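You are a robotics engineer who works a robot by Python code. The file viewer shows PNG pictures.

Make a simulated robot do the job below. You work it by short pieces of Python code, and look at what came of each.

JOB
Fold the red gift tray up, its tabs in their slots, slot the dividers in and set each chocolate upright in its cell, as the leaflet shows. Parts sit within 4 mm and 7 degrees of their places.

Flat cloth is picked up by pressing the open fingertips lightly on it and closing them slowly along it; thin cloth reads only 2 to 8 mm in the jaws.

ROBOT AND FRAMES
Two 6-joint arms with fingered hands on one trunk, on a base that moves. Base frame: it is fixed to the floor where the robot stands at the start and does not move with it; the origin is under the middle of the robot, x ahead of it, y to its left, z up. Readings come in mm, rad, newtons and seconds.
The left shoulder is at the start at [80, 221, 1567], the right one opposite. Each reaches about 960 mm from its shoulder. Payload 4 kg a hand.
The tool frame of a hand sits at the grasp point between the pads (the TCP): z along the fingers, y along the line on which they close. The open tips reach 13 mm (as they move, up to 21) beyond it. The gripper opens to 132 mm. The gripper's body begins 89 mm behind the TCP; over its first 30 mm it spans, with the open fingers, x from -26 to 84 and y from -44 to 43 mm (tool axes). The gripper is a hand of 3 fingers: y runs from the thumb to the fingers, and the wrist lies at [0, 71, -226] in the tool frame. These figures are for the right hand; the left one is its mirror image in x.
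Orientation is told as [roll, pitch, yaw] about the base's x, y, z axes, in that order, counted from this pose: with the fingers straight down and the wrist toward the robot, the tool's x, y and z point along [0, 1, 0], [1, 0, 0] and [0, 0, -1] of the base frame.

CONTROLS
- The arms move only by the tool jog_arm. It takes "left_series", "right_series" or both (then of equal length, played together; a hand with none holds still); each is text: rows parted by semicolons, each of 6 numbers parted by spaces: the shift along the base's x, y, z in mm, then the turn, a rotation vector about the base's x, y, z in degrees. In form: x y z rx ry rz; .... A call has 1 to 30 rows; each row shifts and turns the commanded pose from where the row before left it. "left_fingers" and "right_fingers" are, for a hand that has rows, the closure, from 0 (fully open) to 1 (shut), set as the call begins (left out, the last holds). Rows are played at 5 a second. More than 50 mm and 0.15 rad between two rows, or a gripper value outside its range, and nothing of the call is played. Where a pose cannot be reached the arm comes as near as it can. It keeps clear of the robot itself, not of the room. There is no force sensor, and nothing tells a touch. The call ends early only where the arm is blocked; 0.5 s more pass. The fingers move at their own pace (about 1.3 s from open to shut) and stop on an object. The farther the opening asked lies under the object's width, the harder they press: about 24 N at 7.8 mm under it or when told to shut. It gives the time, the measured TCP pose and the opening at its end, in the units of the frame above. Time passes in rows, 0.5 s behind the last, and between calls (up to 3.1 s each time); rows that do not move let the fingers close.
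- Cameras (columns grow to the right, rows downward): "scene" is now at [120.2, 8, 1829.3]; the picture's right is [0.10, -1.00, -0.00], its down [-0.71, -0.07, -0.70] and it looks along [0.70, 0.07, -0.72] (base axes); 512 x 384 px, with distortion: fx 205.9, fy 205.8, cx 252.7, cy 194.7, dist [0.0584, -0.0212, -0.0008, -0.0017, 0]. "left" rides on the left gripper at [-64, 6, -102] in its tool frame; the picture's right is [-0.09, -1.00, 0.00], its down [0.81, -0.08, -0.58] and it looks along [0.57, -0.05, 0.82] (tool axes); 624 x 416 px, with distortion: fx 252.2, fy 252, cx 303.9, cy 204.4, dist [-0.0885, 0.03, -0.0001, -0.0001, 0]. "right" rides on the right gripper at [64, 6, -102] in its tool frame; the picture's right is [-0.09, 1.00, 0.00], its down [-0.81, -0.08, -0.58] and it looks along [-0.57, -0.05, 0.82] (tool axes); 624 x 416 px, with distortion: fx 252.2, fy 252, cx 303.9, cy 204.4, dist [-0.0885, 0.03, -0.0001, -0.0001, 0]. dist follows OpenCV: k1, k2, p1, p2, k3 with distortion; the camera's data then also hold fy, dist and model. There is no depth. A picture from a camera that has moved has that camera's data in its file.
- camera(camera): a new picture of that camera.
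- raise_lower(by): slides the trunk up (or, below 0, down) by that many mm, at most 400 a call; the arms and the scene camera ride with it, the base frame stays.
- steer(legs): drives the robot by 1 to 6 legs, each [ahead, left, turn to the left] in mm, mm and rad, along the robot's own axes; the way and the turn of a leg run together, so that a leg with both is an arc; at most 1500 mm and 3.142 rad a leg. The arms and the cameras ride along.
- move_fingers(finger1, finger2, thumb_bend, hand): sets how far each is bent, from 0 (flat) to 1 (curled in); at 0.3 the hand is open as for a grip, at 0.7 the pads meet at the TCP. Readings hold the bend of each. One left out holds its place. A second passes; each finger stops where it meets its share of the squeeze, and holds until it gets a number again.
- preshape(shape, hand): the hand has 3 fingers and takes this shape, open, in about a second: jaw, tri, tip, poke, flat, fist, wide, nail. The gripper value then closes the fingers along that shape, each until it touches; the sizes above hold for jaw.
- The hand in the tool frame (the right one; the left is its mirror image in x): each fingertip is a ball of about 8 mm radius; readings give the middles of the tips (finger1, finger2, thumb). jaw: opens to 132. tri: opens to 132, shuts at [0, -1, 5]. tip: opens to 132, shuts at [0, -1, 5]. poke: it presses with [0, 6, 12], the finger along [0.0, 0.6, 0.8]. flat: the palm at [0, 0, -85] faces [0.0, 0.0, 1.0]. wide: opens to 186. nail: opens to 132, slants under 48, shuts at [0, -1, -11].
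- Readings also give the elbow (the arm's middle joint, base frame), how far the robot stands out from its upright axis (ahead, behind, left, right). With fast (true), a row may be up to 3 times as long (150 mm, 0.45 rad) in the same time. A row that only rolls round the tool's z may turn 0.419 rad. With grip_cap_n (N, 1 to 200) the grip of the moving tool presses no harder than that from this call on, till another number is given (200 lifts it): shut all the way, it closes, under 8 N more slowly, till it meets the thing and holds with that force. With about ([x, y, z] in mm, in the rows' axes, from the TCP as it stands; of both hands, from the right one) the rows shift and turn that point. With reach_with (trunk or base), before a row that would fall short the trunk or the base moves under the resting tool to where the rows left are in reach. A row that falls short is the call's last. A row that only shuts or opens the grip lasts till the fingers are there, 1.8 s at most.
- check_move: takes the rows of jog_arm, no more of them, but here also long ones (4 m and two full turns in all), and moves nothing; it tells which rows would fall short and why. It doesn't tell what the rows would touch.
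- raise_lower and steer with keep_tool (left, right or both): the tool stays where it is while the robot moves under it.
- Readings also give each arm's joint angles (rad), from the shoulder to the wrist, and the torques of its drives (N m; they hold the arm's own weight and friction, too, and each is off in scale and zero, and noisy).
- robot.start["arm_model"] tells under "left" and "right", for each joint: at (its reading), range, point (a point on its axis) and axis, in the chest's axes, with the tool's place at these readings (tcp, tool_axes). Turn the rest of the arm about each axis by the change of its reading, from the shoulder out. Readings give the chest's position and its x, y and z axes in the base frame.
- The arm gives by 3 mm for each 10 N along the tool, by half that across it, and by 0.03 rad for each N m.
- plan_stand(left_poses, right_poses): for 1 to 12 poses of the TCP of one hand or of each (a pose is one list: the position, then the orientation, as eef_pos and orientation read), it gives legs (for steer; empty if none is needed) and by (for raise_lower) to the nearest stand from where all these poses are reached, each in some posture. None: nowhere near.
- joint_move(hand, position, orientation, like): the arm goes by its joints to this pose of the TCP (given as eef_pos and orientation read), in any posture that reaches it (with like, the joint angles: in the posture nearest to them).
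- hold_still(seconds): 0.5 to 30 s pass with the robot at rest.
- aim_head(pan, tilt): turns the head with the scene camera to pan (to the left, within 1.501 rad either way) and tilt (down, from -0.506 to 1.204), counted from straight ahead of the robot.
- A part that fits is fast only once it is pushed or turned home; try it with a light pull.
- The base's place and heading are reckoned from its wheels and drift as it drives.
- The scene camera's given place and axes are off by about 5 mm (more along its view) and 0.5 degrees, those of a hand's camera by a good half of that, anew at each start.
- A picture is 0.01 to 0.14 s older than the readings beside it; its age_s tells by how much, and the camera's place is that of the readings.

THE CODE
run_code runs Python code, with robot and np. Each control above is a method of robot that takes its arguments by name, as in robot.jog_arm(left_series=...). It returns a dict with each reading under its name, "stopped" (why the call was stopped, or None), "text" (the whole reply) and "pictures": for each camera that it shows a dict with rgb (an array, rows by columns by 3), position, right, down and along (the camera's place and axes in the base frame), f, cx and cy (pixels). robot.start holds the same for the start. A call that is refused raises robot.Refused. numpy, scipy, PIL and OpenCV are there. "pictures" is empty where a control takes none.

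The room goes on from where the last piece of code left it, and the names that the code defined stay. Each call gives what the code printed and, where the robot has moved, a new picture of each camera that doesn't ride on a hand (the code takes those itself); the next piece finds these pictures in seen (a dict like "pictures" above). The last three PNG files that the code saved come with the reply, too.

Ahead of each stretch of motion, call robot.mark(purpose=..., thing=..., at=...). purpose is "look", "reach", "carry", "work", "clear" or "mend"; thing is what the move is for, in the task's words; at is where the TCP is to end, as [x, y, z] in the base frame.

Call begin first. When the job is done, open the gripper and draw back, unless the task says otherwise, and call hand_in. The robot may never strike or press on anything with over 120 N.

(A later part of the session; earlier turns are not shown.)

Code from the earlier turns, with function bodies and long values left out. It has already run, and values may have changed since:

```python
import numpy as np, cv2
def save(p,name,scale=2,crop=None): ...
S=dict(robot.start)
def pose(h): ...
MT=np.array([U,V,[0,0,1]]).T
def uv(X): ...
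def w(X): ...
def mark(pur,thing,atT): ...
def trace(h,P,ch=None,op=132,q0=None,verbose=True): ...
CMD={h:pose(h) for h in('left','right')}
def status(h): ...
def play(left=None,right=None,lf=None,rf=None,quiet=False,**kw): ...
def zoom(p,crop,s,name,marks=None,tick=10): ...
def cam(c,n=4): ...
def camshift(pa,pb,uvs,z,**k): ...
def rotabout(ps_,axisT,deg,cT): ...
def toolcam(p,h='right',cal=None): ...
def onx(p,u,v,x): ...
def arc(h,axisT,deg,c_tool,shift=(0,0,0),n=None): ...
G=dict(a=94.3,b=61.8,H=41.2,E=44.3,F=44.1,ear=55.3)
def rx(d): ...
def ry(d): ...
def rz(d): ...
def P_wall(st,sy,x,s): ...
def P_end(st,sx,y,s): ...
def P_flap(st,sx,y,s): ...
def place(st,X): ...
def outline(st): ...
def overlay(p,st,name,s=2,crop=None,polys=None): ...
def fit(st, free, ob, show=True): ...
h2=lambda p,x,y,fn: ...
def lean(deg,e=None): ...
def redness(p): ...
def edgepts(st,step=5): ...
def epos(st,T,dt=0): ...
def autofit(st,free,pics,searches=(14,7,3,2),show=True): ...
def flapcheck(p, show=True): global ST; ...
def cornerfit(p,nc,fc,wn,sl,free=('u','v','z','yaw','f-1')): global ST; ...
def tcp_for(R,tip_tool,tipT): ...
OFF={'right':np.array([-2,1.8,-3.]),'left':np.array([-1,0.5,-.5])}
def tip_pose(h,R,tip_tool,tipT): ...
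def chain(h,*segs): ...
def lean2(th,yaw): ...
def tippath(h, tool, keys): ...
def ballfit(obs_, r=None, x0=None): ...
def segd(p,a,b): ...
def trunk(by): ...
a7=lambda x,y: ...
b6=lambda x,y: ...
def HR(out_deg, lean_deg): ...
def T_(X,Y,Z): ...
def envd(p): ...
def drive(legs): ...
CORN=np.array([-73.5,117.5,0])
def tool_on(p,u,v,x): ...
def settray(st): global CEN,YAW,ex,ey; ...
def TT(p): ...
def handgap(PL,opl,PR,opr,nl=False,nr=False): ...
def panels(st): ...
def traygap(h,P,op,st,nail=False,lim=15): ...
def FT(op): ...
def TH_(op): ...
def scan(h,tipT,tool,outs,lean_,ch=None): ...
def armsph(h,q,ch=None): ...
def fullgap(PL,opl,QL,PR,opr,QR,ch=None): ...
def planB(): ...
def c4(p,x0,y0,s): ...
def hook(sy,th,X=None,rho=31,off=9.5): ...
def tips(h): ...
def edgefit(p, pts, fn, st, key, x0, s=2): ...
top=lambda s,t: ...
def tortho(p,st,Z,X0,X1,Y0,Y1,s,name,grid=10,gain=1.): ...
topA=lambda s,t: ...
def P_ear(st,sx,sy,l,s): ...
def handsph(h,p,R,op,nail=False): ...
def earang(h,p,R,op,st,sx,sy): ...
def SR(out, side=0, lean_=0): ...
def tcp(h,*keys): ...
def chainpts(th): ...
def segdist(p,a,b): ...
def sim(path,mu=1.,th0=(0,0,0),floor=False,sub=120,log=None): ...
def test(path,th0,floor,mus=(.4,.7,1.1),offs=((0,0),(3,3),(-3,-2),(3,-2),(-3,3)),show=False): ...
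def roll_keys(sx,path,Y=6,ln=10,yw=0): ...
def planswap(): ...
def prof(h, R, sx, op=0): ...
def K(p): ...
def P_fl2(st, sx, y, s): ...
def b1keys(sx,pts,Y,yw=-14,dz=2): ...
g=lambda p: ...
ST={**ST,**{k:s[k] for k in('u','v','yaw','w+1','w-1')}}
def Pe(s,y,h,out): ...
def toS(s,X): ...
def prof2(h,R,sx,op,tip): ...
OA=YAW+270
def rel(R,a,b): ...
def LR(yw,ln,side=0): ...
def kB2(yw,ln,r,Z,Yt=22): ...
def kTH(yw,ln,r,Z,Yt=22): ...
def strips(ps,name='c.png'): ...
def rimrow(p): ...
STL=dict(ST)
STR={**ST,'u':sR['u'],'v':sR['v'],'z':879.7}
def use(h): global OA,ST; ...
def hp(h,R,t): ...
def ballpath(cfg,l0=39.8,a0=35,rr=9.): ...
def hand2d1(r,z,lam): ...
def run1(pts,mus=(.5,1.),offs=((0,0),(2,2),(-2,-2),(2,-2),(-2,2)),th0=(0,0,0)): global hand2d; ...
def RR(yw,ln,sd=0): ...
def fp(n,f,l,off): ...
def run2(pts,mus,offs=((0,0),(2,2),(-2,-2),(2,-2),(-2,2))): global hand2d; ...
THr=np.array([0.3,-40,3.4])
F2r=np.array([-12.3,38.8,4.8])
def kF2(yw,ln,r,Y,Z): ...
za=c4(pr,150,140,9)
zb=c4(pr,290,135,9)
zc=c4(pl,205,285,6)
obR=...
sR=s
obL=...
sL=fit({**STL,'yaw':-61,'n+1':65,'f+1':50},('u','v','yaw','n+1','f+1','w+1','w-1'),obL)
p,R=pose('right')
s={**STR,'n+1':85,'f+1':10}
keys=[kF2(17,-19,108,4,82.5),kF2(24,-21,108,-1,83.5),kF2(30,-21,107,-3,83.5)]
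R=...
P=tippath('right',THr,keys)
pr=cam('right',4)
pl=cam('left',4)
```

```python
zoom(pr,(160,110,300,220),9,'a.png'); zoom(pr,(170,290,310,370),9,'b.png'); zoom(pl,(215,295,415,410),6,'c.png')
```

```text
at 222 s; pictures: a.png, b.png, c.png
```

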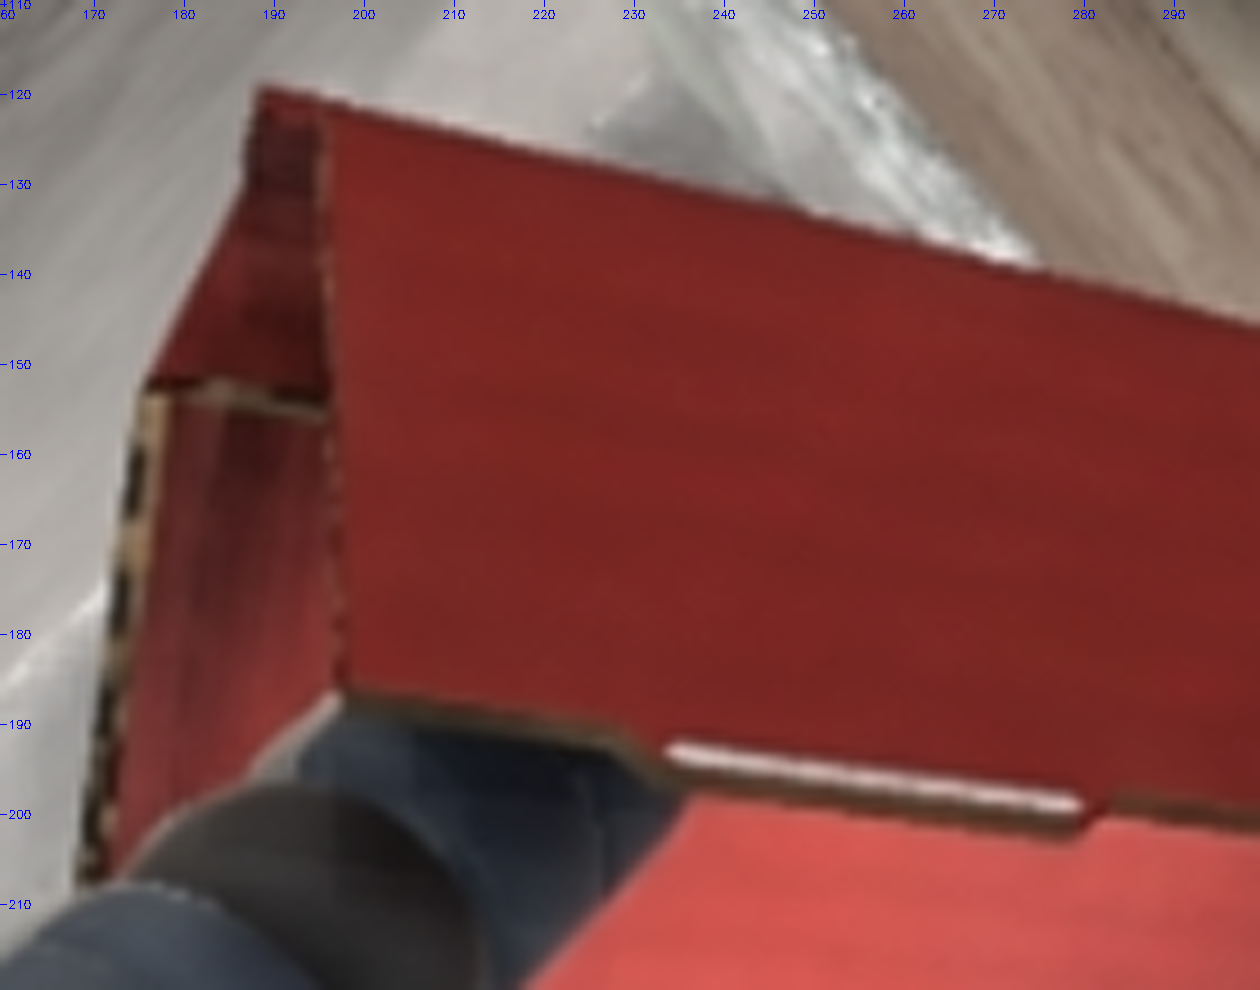

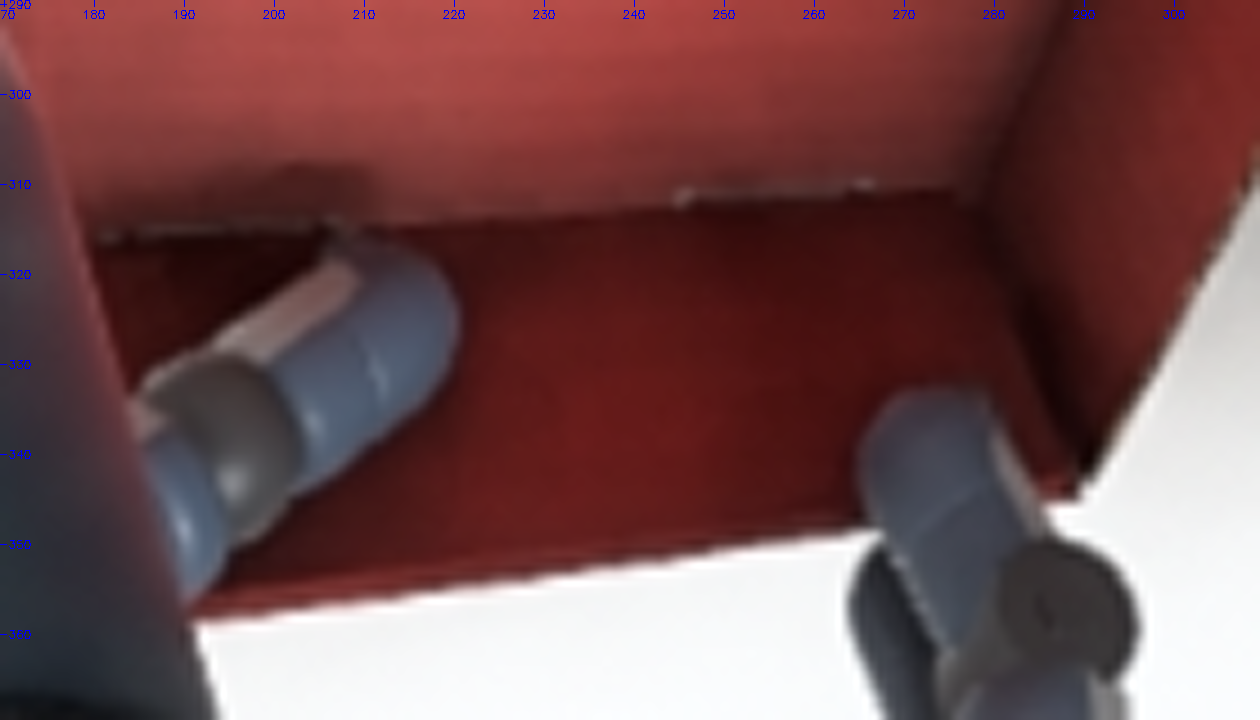

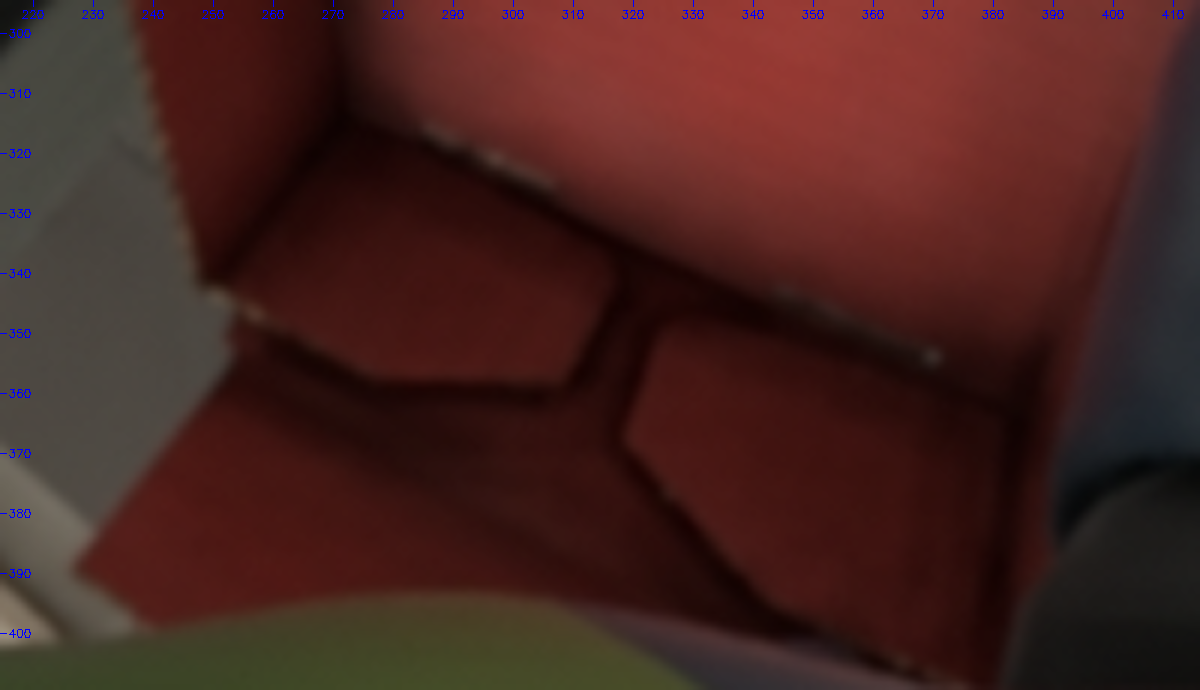

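```python
za=c4(pr,160,110,9); zb=c4(pr,170,290,9); zc=c4(pl,215,295,6)
obR=[za(260,90,lambda s:P_end(s,1,60.9,G['E'])),za(341,695,lambda s:P_fl2(s,1,55.2,39.8)),za(668,752,lambda s:P_fl2(s,1,42.5,41.5)),za(1080,806,lambda s:P_fl2(s,1,23,41.5)),
     za(153,398,lambda s:P_wall(s,1,94,41.5)),zb(1078,498,lambda s:P_end(s,-1,-60.9,G['E'])+[-1,0,0]),zb(950,190,lambda s:np.array([-90.8,-55.2,1.5])),zb(683,200,lambda s:np.array([-90.8,-19.5,1.])),zb(108,236,lambda s:np.array([-90.8,45,1.]))]
sR=fit({**STR,'yaw':-57},('u','v','yaw','n+1','f+1','w+1'),obR)
obL=[h2(pl,505,270,lambda s:np.array([-97.2,-61.2,-.5])),h2(pl,920,340,lambda s:np.array([-97.2,61.2,-.5])),zc(205,292,lambda s:P_wall(s,-1,94,41.5)),zc(345,125,lambda s:np.array([93,-60.2,1])),zc(76,570,lambda s:P_fl2(s,1,-55.2,39.8)),zc(1015,410,lambda s:np.array([93,60.2,1])),zc(230,345,lambda s:P_end(s,1,-60.9,G['E'])),h2(pl,941,438,lambda s:P_wall(s,1,-94,41.5))]
sL=fit({**STL,'yaw':-57},('u','v','yaw','n+1','f+1','w+1','w-1'),obL)
STR.update(sR); STL.update(sL)
use('left'); tips('left'); use('right'); tips('right')
print(P_end(ST,1,0,G['E']),P_fl2(ST,1,0,0),P_fl2(ST,1,0,42)); print(np.degrees(np.arctan2(*(MT.T@CMD['right'][1][:,1])[[1,0]]))%360-OA)
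overlay(pr,STR,'a.png',2); overlay(pl,STL,'b.png',2); print(TT([CORN[0],CORN[1],879]))
```

```text
{'u': -163.8, 'v': 189.2, 'yaw': -56.1, 'n+1': 69.6, 'f+1': 39.1, 'w+1': 85.3} res [1.5 1.7 1.4 1.5 0.9 0.5 0.8 0.6 1.1]
{'u': -162.7, 'v': 189.5, 'yaw': -56.6, 'n+1': 65.1, 'f+1': 47.9, 'w+1': 85.8, 'w-1': 89.5} res [1.6 1.6 2.8 2.6 0.1 2.5 1.4 1.7]
left [[-99.8, -39.6, 47.6], [-76.0, -34.7, 45.1], [-81.8, 19.4, 19.1]]
right [[128.5, -16.9, 83.4], [106.2, -27.7, 83.5], [84.2, 45.1, 57.3]]
[110.88   0.    39.46] [110.94   0.    43.86] [97.5   0.   83.65]
25.688608709457156
[109.91  34.97  -0.6 ]
at 222 s; pictures: a.png, b.png
```

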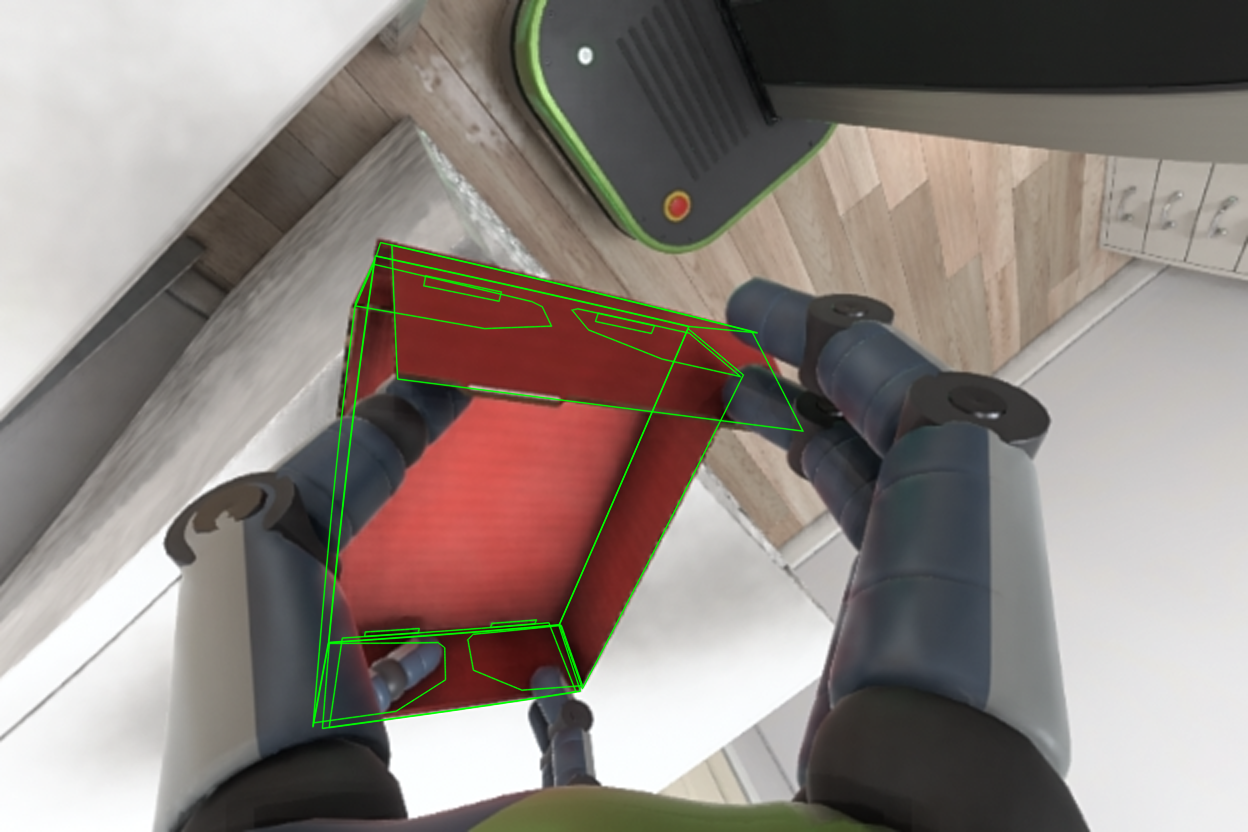

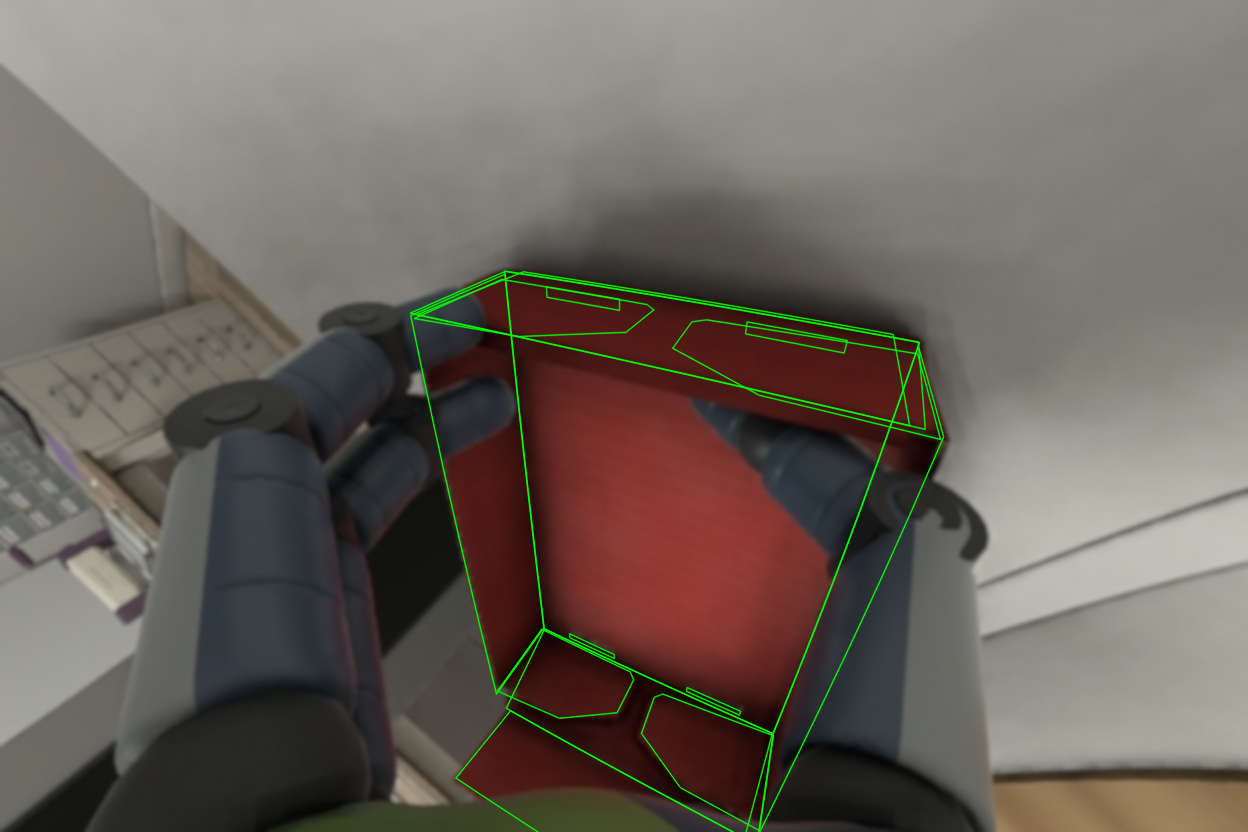

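```python
use('right'); OFF['right']=np.array([-6.8,2.2,2.3])
keys=[(RR(25.7,-21),T_(83,45,78),1),(RR(23,-22),T_(96,40,98),1),(RR(18,-23,3),T_(130,31,98),1),(RR(13,-23,7),T_(162,25,88),1),(RR(12,-23,8),T_(174,24,74),1)]
P=tippath('right',THr,keys); Q=trace('right',P,op=62); print(fullgap([pose('left')],44,[np.array(S['left_joint angles'])],P,62,Q))
mark('mend','end flap of the gift tray',uv(P[-1][0])); play(right=P); tips('right'); status('left')
pr=cam('right',4); pl=cam('left',4); s={**STR,'n+1':42,'f+1':18}; overlay(pr,s,'a.png',2); overlay(pl,{**STL,'n+1':42,'f+1':18},'b.png',2)
```

```text
right ikerr 0.0 maxdq 0.12 q6 -1.49 -1.27 q7 -2.54 -2.48 {'leaflet': (598, 'cam', 5), 'table': (122, 'finger', 0), 'cab': (47, 'finger', 0), 'wall': (393, 'hand', 1), 'div': (299, 'finger', 0)}
(62.6, 'fore', 'fore', 1)
right T [-69.99  30.01 973.1 ] err [-6.44  1.41  4.21] rerr [ 0.84 -0.13 -0.3 ] z [-0.34 -0.16 -0.93] y [-0.62 -0.71  0.35] w 61.7 bend [0.51, 0.51, 0.51] q [ 0.14 -0.45  0.    2.07 -0.09 -1.26 -2.46]
   tips tool [[12.9, 39.2, 4.9], [-11.8, 39.2, 5.1], [0.2, -40.3, 3.8]] table [[-86.7, -7.4, 980.4], [-104.3, 9.6, 983.7], [-46.3, 57.7, 955.5]]
right [[206.2, -45.6, 100.8], [182.3, -50.7, 104.1], [174.7, 24.2, 75.9]]
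left T [-213.25  257.49  922.  ] err [-2.9   3.88 -1.36] rerr [-0.16  1.42  0.08] z [-0.41 -0.21 -0.89] y [-0.79 -0.41  0.46] w 44.2 bend [0.57, 0.57, 0.57] q [-0.62  0.73  0.    0.41  0.12 -0.95  2.6 ]
   tips tool [[-12.1, 30.3, 5.5], [11.4, 28.6, 5.0], [0.2, -30.6, 4.2]] table [[-244.9, 254.5, 931.1], [-232.5, 234.5, 930.6], [-190.8, 269.1, 904.2]]
at 224 s; pictures: scene, a.png, b.png
```

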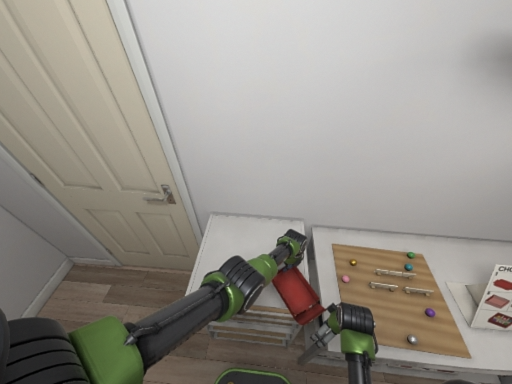

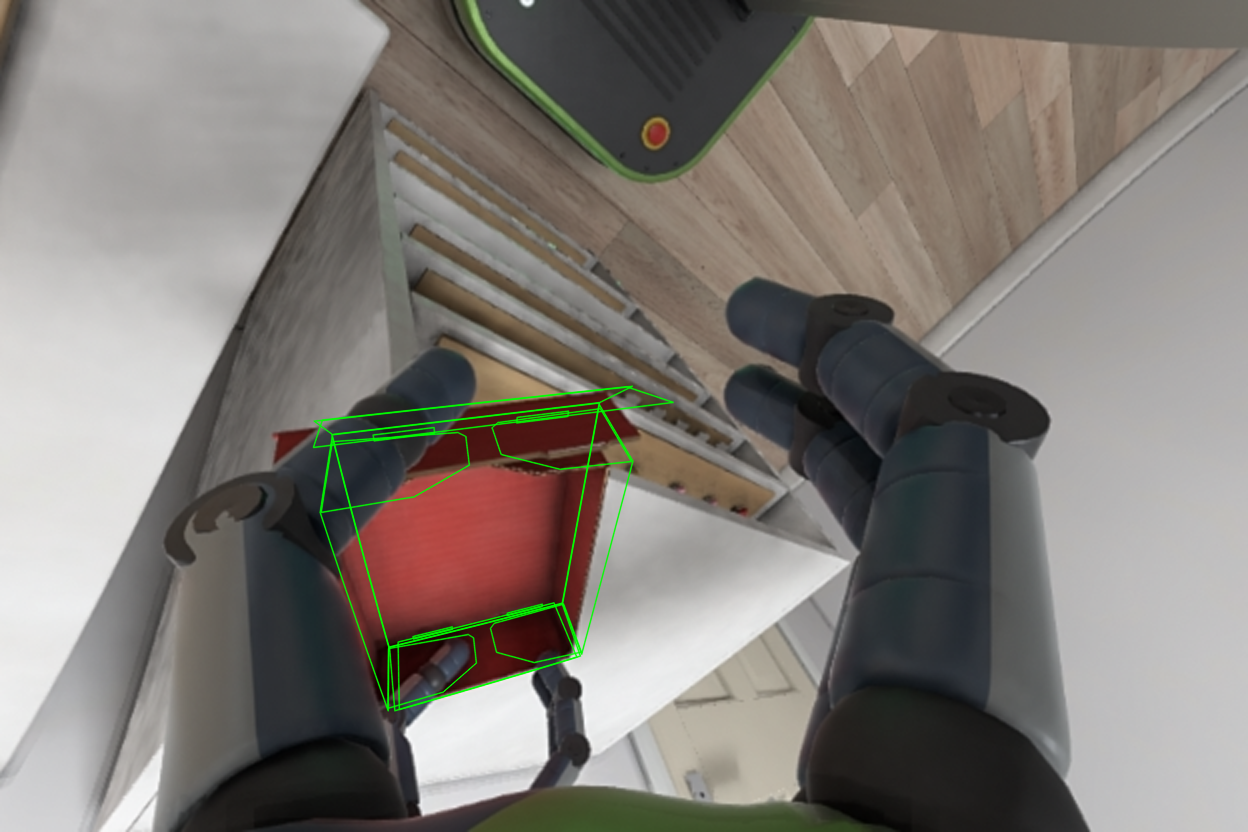

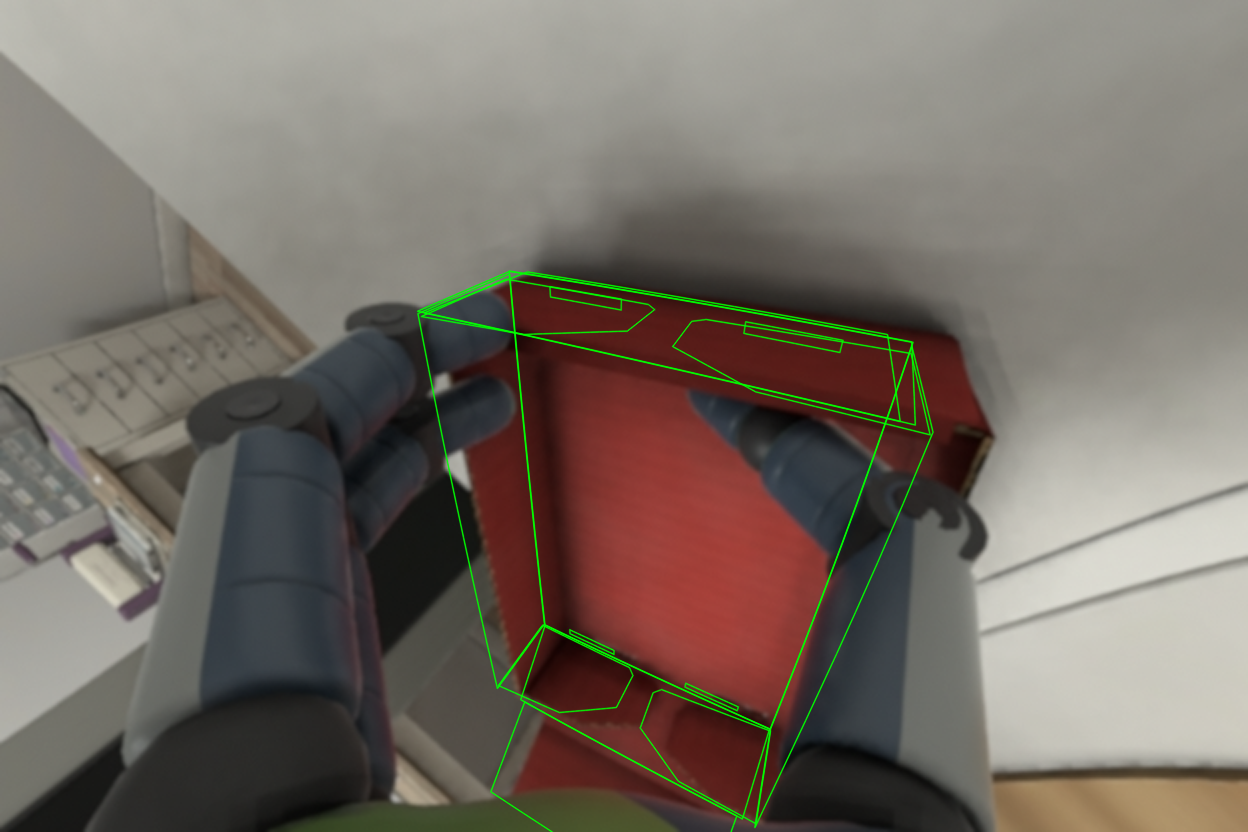

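```python
zoom(pr,(125,185,335,260),6,'a.png'); zoom(pr,(180,290,310,365),9,'b.png'); zoom(pl,(235,295,415,410),6,'c.png')
```

```text
at 224 s; pictures: a.png, b.png, c.png
```

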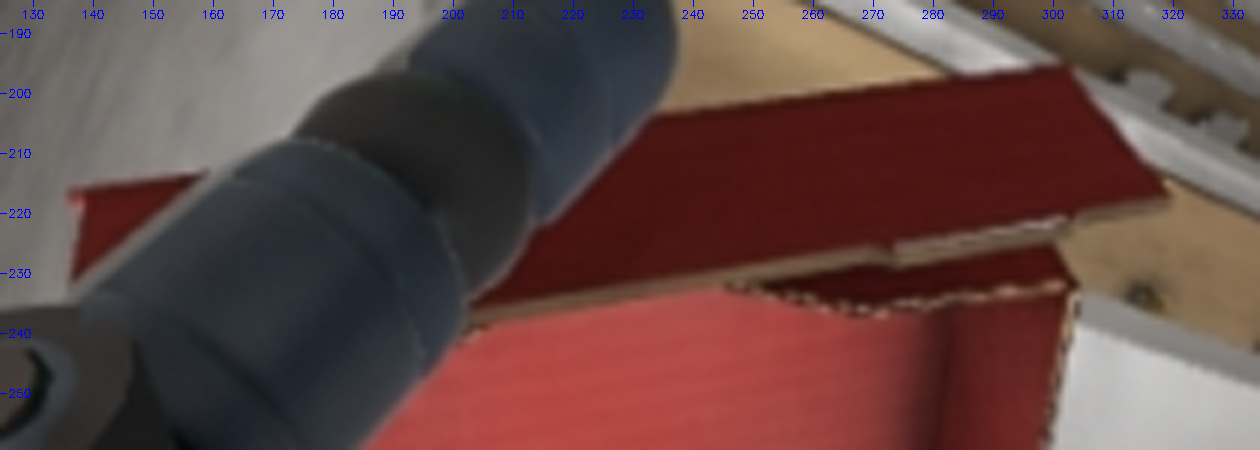

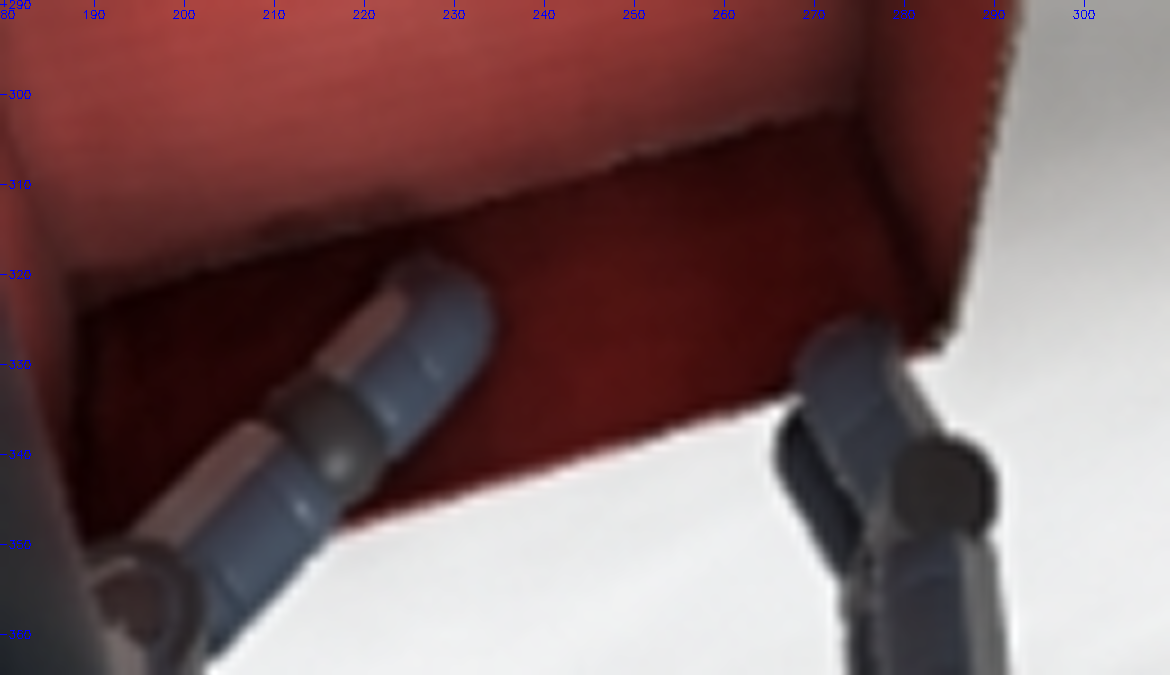

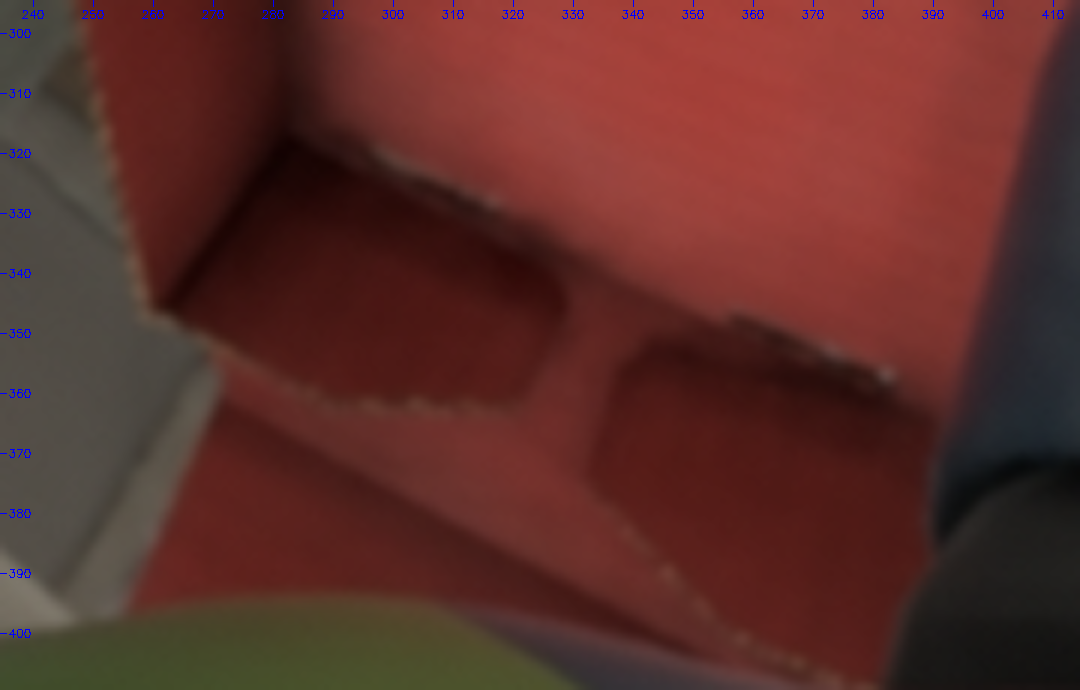

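```python
za=c4(pr,125,185,6); zb=c4(pr,180,290,9); zc=c4(pl,235,295,6)
obR=[za(68,194,lambda s:P_end(s,1,60.9,G['E'])),za(1070,66,lambda s:P_end(s,1,-60.9,G['E'])),za(1170,202,lambda s:P_fl2(s,1,-55.2,39.8)),za(893,262,lambda s:P_fl2(s,1,-22,42)),za(1075,286,lambda s:P_wall(s,-1,94,41.5)),
     zb(942,350,lambda s:P_end(s,-1,-60.9,G['E'])+[-1,0,0]),zb(860,110,lambda s:np.array([-90.8,-59,1.5])),zb(72,300,lambda s:np.array([-90.8,59,1.5]))]
sR=fit({**STR,'n+1':42,'f+1':35},('u','v','yaw','n+1','f+1','w-1'),obR)
obL=[h2(pl,957,337,lambda s:np.array([-97.2,61.2,-.5])),zc(152,315,lambda s:P_wall(s,-1,94,41.5)),zc(290,140,lambda s:np.array([93,-60.2,1])),h2(pl,986,434,lambda s:P_wall(s,1,-94,41.5)),h2(pl,545,357,lambda s:np.array([-90.8,-60,1]))][:4]
sL=fit({**STL,'w-1':89.5,'w+1':85.5},('u','v','yaw'),obL)
STR.update(sR); STL.update(sL)
use('left'); tips('left'); use('right'); tips('right')
print(P_end(ST,1,0,G['E']),P_fl2(ST,1,0,0),P_fl2(ST,1,0,42)); print(np.degrees(np.arctan2(*(MT.T@CMD['right'][1][:,1])[[1,0]]))%360-OA)
overlay(pr,STR,'a.png',2); print(TT([CORN[0],CORN[1],879]))
```

```text
{'u': -155.0, 'v': 194.5, 'yaw': -55.0, 'n+1': 45.7, 'f+1': 28.2, 'w-1': 88.7} res [0.6 0.4 0.3 0.3 0.8 0.6 1.  1. ]
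{'u': -154.2, 'v': 196.4, 'yaw': -55.0} res [2.2 2.6 1.6 1.7]
left [[-99.6, -41.1, 49.1], [-76.1, -42.4, 48.6], [-80.6, 11.6, 22.2]]
right [[204.6, -59.9, 100.8], [180.5, -64.6, 104.1], [174.4, 10.5, 75.9]]
[125.59   0.    30.14] [127.8    0.    33.95] [139.41   0.    74.31]
14.030829611504032
[109.88  22.51  -0.6 ]
at 224 s; pictures: a.png
```

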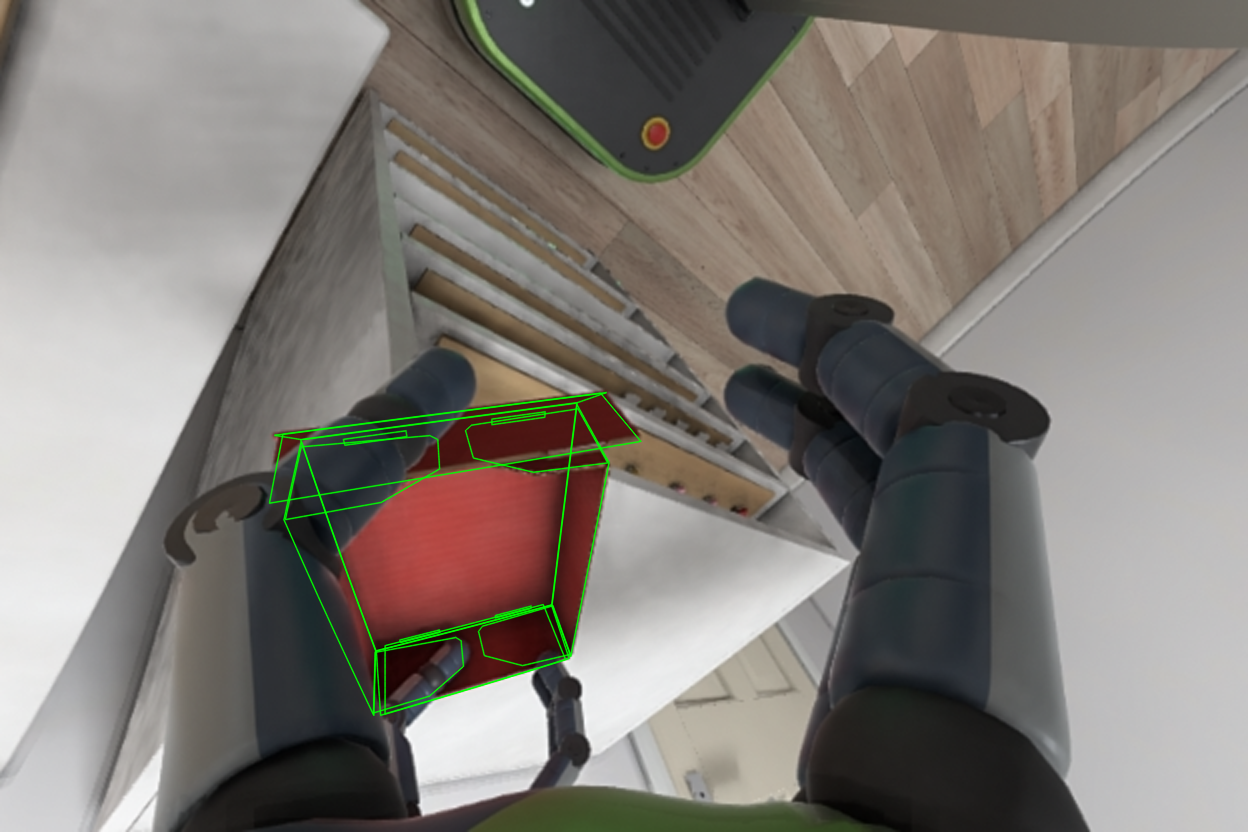

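```python
OFF['right']=np.array([-6.5,1.8,3.0])
keys=[(RR(12,-23,8),T_(160,22,62),1),(RR(12,-23,8),T_(147,22,59),1),(RR(12,-23,7),T_(132,22,62.5),1),(RR(12,-23,5),T_(116,22,67),1),(RR(13,-23,2),T_(99,22,68.5),1),(RR(14,-23),T_(85,22,65),1),(RR(16,-23),T_(76,22,57),1)]
P=tippath('right',THr,keys); Q=trace('right',P,op=62); print(fullgap([pose('left')],44,[np.array(S['left_joint angles'])],P,62,Q))
mark('work','end wall and flap of the gift tray',uv(P[-1][0])); play(right=P); tips('right'); status('left')
pr=cam('right',4); pl=cam('left',4); s={**STR,'n+1':88,'f+1':90}; overlay(pr,s,'a.png',2); overlay(pl,{**STL,'n+1':88,'f+1':90},'b.png',2)
```

```text
right ikerr 0.0 maxdq 0.07 q6 -1.44 -1.25 q7 -2.52 -2.34 {'leaflet': (587, 'cam', 1), 'table': (111, 'finger', 1), 'cab': (46, 'finger', 7), 'wall': (390, 'hand', 7), 'div': (293, 'finger', 2)}
(48.3, 'fore', 'wrist', 7)
right T [-114.32  119.2   955.1 ] err [-4.9   3.46  2.74] rerr [ 0.95 -0.5  -0.01] z [-0.24 -0.29 -0.93] y [-0.58 -0.72  0.37] w 61.0 bend [0.51, 0.51, 0.52] q [-0.1  -0.14  0.    1.78 -0.22 -1.42 -2.34]
   tips tool [[12.9, 39.2, 4.9], [-11.8, 39.2, 5.1], [-0.3, -38.4, 4.1]] table [[-128.3, 81.4, 965.2], [-147.5, 96.8, 965.1], [-93.2, 145.9, 936.9]]
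right [[108.0, -43.1, 85.6], [84.3, -50.0, 85.5], [75.3, 22.7, 57.3]]
left T [-213.3   257.57  921.9 ] err [-2.95  3.97 -1.46] rerr [-0.11  1.31  0.2 ] z [-0.41 -0.21 -0.89] y [-0.79 -0.42  0.46] w 43.8 bend [0.57, 0.57, 0.57] q [-0.62  0.73  0.    0.42  0.12 -0.95  2.6 ]
   tips tool [[-12.1, 30.3, 5.5], [11.4, 28.6, 5.0], [0.7, -31.3, 3.7]] table [[-245.0, 254.5, 931.0], [-232.5, 234.5, 930.4], [-189.9, 269.2, 904.3]]
at 226 s; pictures: scene, a.png, b.png
```

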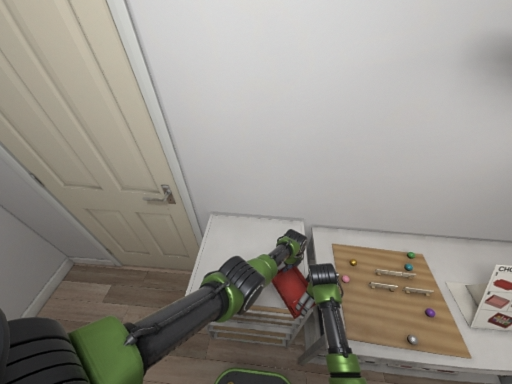

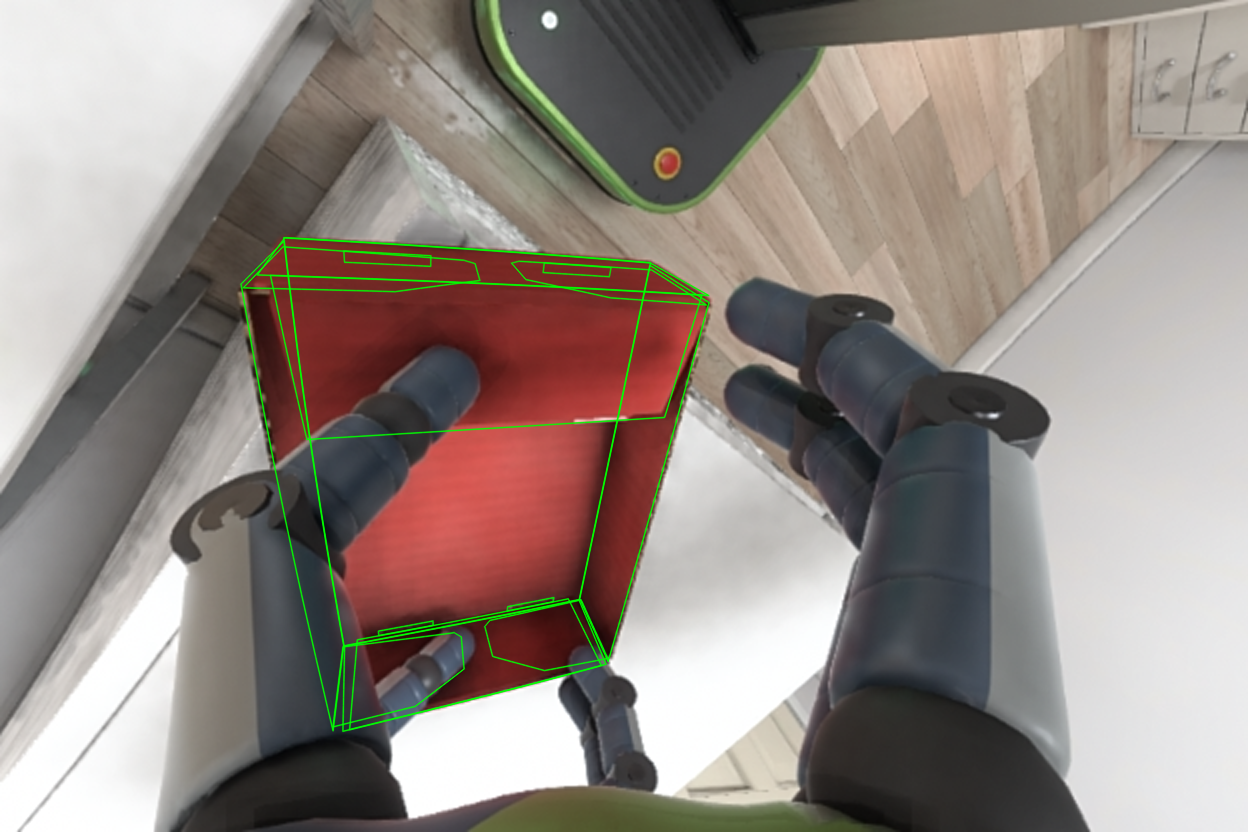

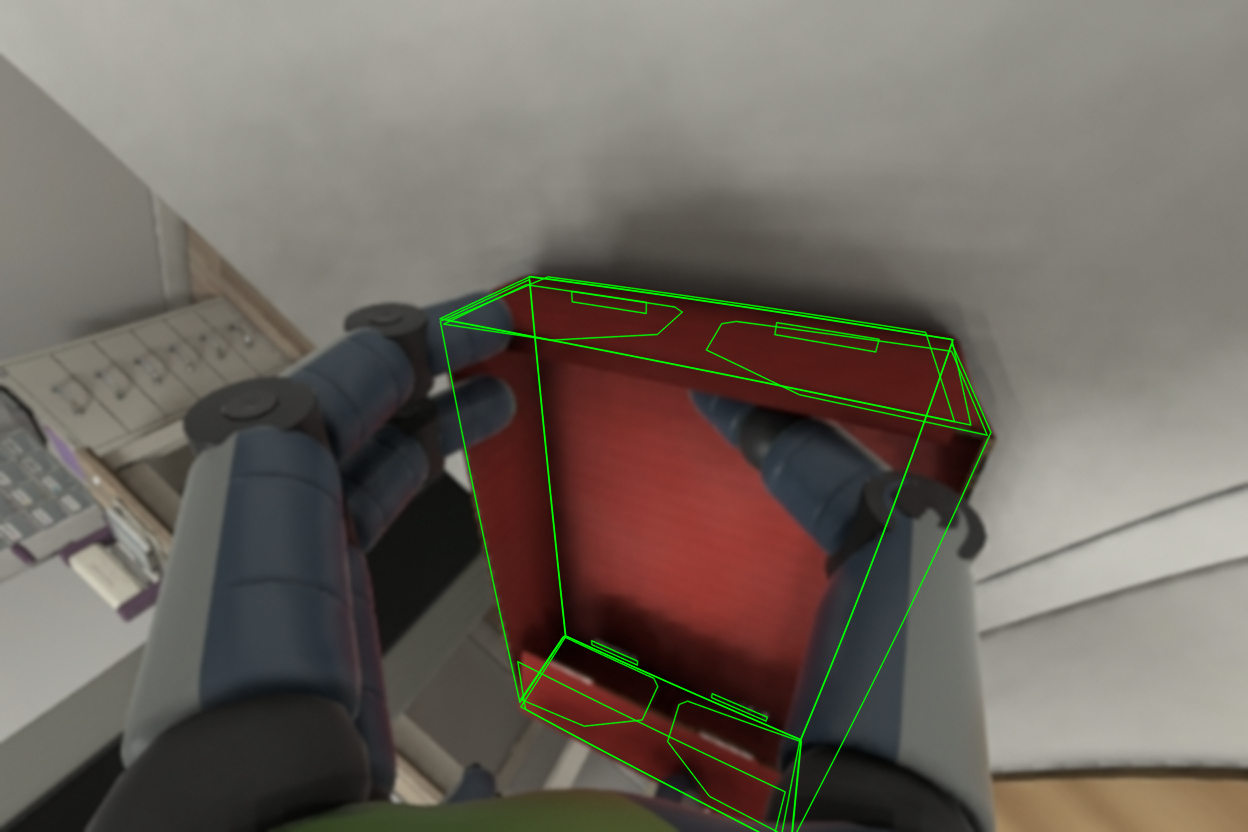

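```python
OFF['right']=np.array([-5.6,2.8,2.9])
keys=[(RR(17,-23),T_(72.5,23,49.5),1),(RR(18,-23),T_(73,23,41),1),(RR(17,-23.5),T_(76.5,23,34),1),(RR(16,-24),T_(80.5,23,30),1),(RR(15,-24),T_(83.8,23,27.5),1)]
P=tippath('right',THr,keys)
mark('work','inner flap of the gift tray',uv(P[-1][0])); play(right=P); tips('right'); status('left')
pr=cam('right',4); pl=cam('left',8); s={**STR,'n+1':90,'f+1':180}; overlay(pr,s,'a.png',2); zoom(pl,(245,300,415,410),7,'b.png'); zoom(pr,(95,95,385,215),4,'c.png')
```

```text
right T [-112.23  111.9   926.9 ] err [-6.94  2.32  3.32] rerr [ 1.4  -0.28 -0.02] z [-0.26 -0.29 -0.92] y [-0.59 -0.71  0.39] w 63.0 bend [0.51, 0.51, 0.51] q [-0.09 -0.15  0.    1.7  -0.21 -1.33 -2.32]
   tips tool [[12.9, 39.2, 4.9], [-11.8, 39.2, 5.1], [-0.2, -41.2, 3.6]] table [[-126.7, 74.4, 937.4], [-145.7, 90.2, 937.5], [-89.0, 140.2, 907.7]]
right [[114.7, -45.8, 57.8], [90.8, -52.3, 57.9], [82.4, 22.8, 28.1]]
left T [-213.18  257.76  921.7 ] err [-2.82  4.16 -1.66] rerr [-0.11  1.31  0.08] z [-0.41 -0.2  -0.89] y [-0.79 -0.42  0.46] w 44.8 bend [0.57, 0.57, 0.56] q [-0.62  0.73  0.    0.42  0.12 -0.95  2.6 ]
   tips tool [[-12.1, 30.3, 5.5], [11.4, 28.6, 5.0], [0.0, -31.4, 5.3]] table [[-244.9, 254.8, 930.8], [-232.4, 234.8, 930.2], [-190.7, 269.7, 902.6]]
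at 228 s; pictures: scene, a.png, b.png, c.png
```

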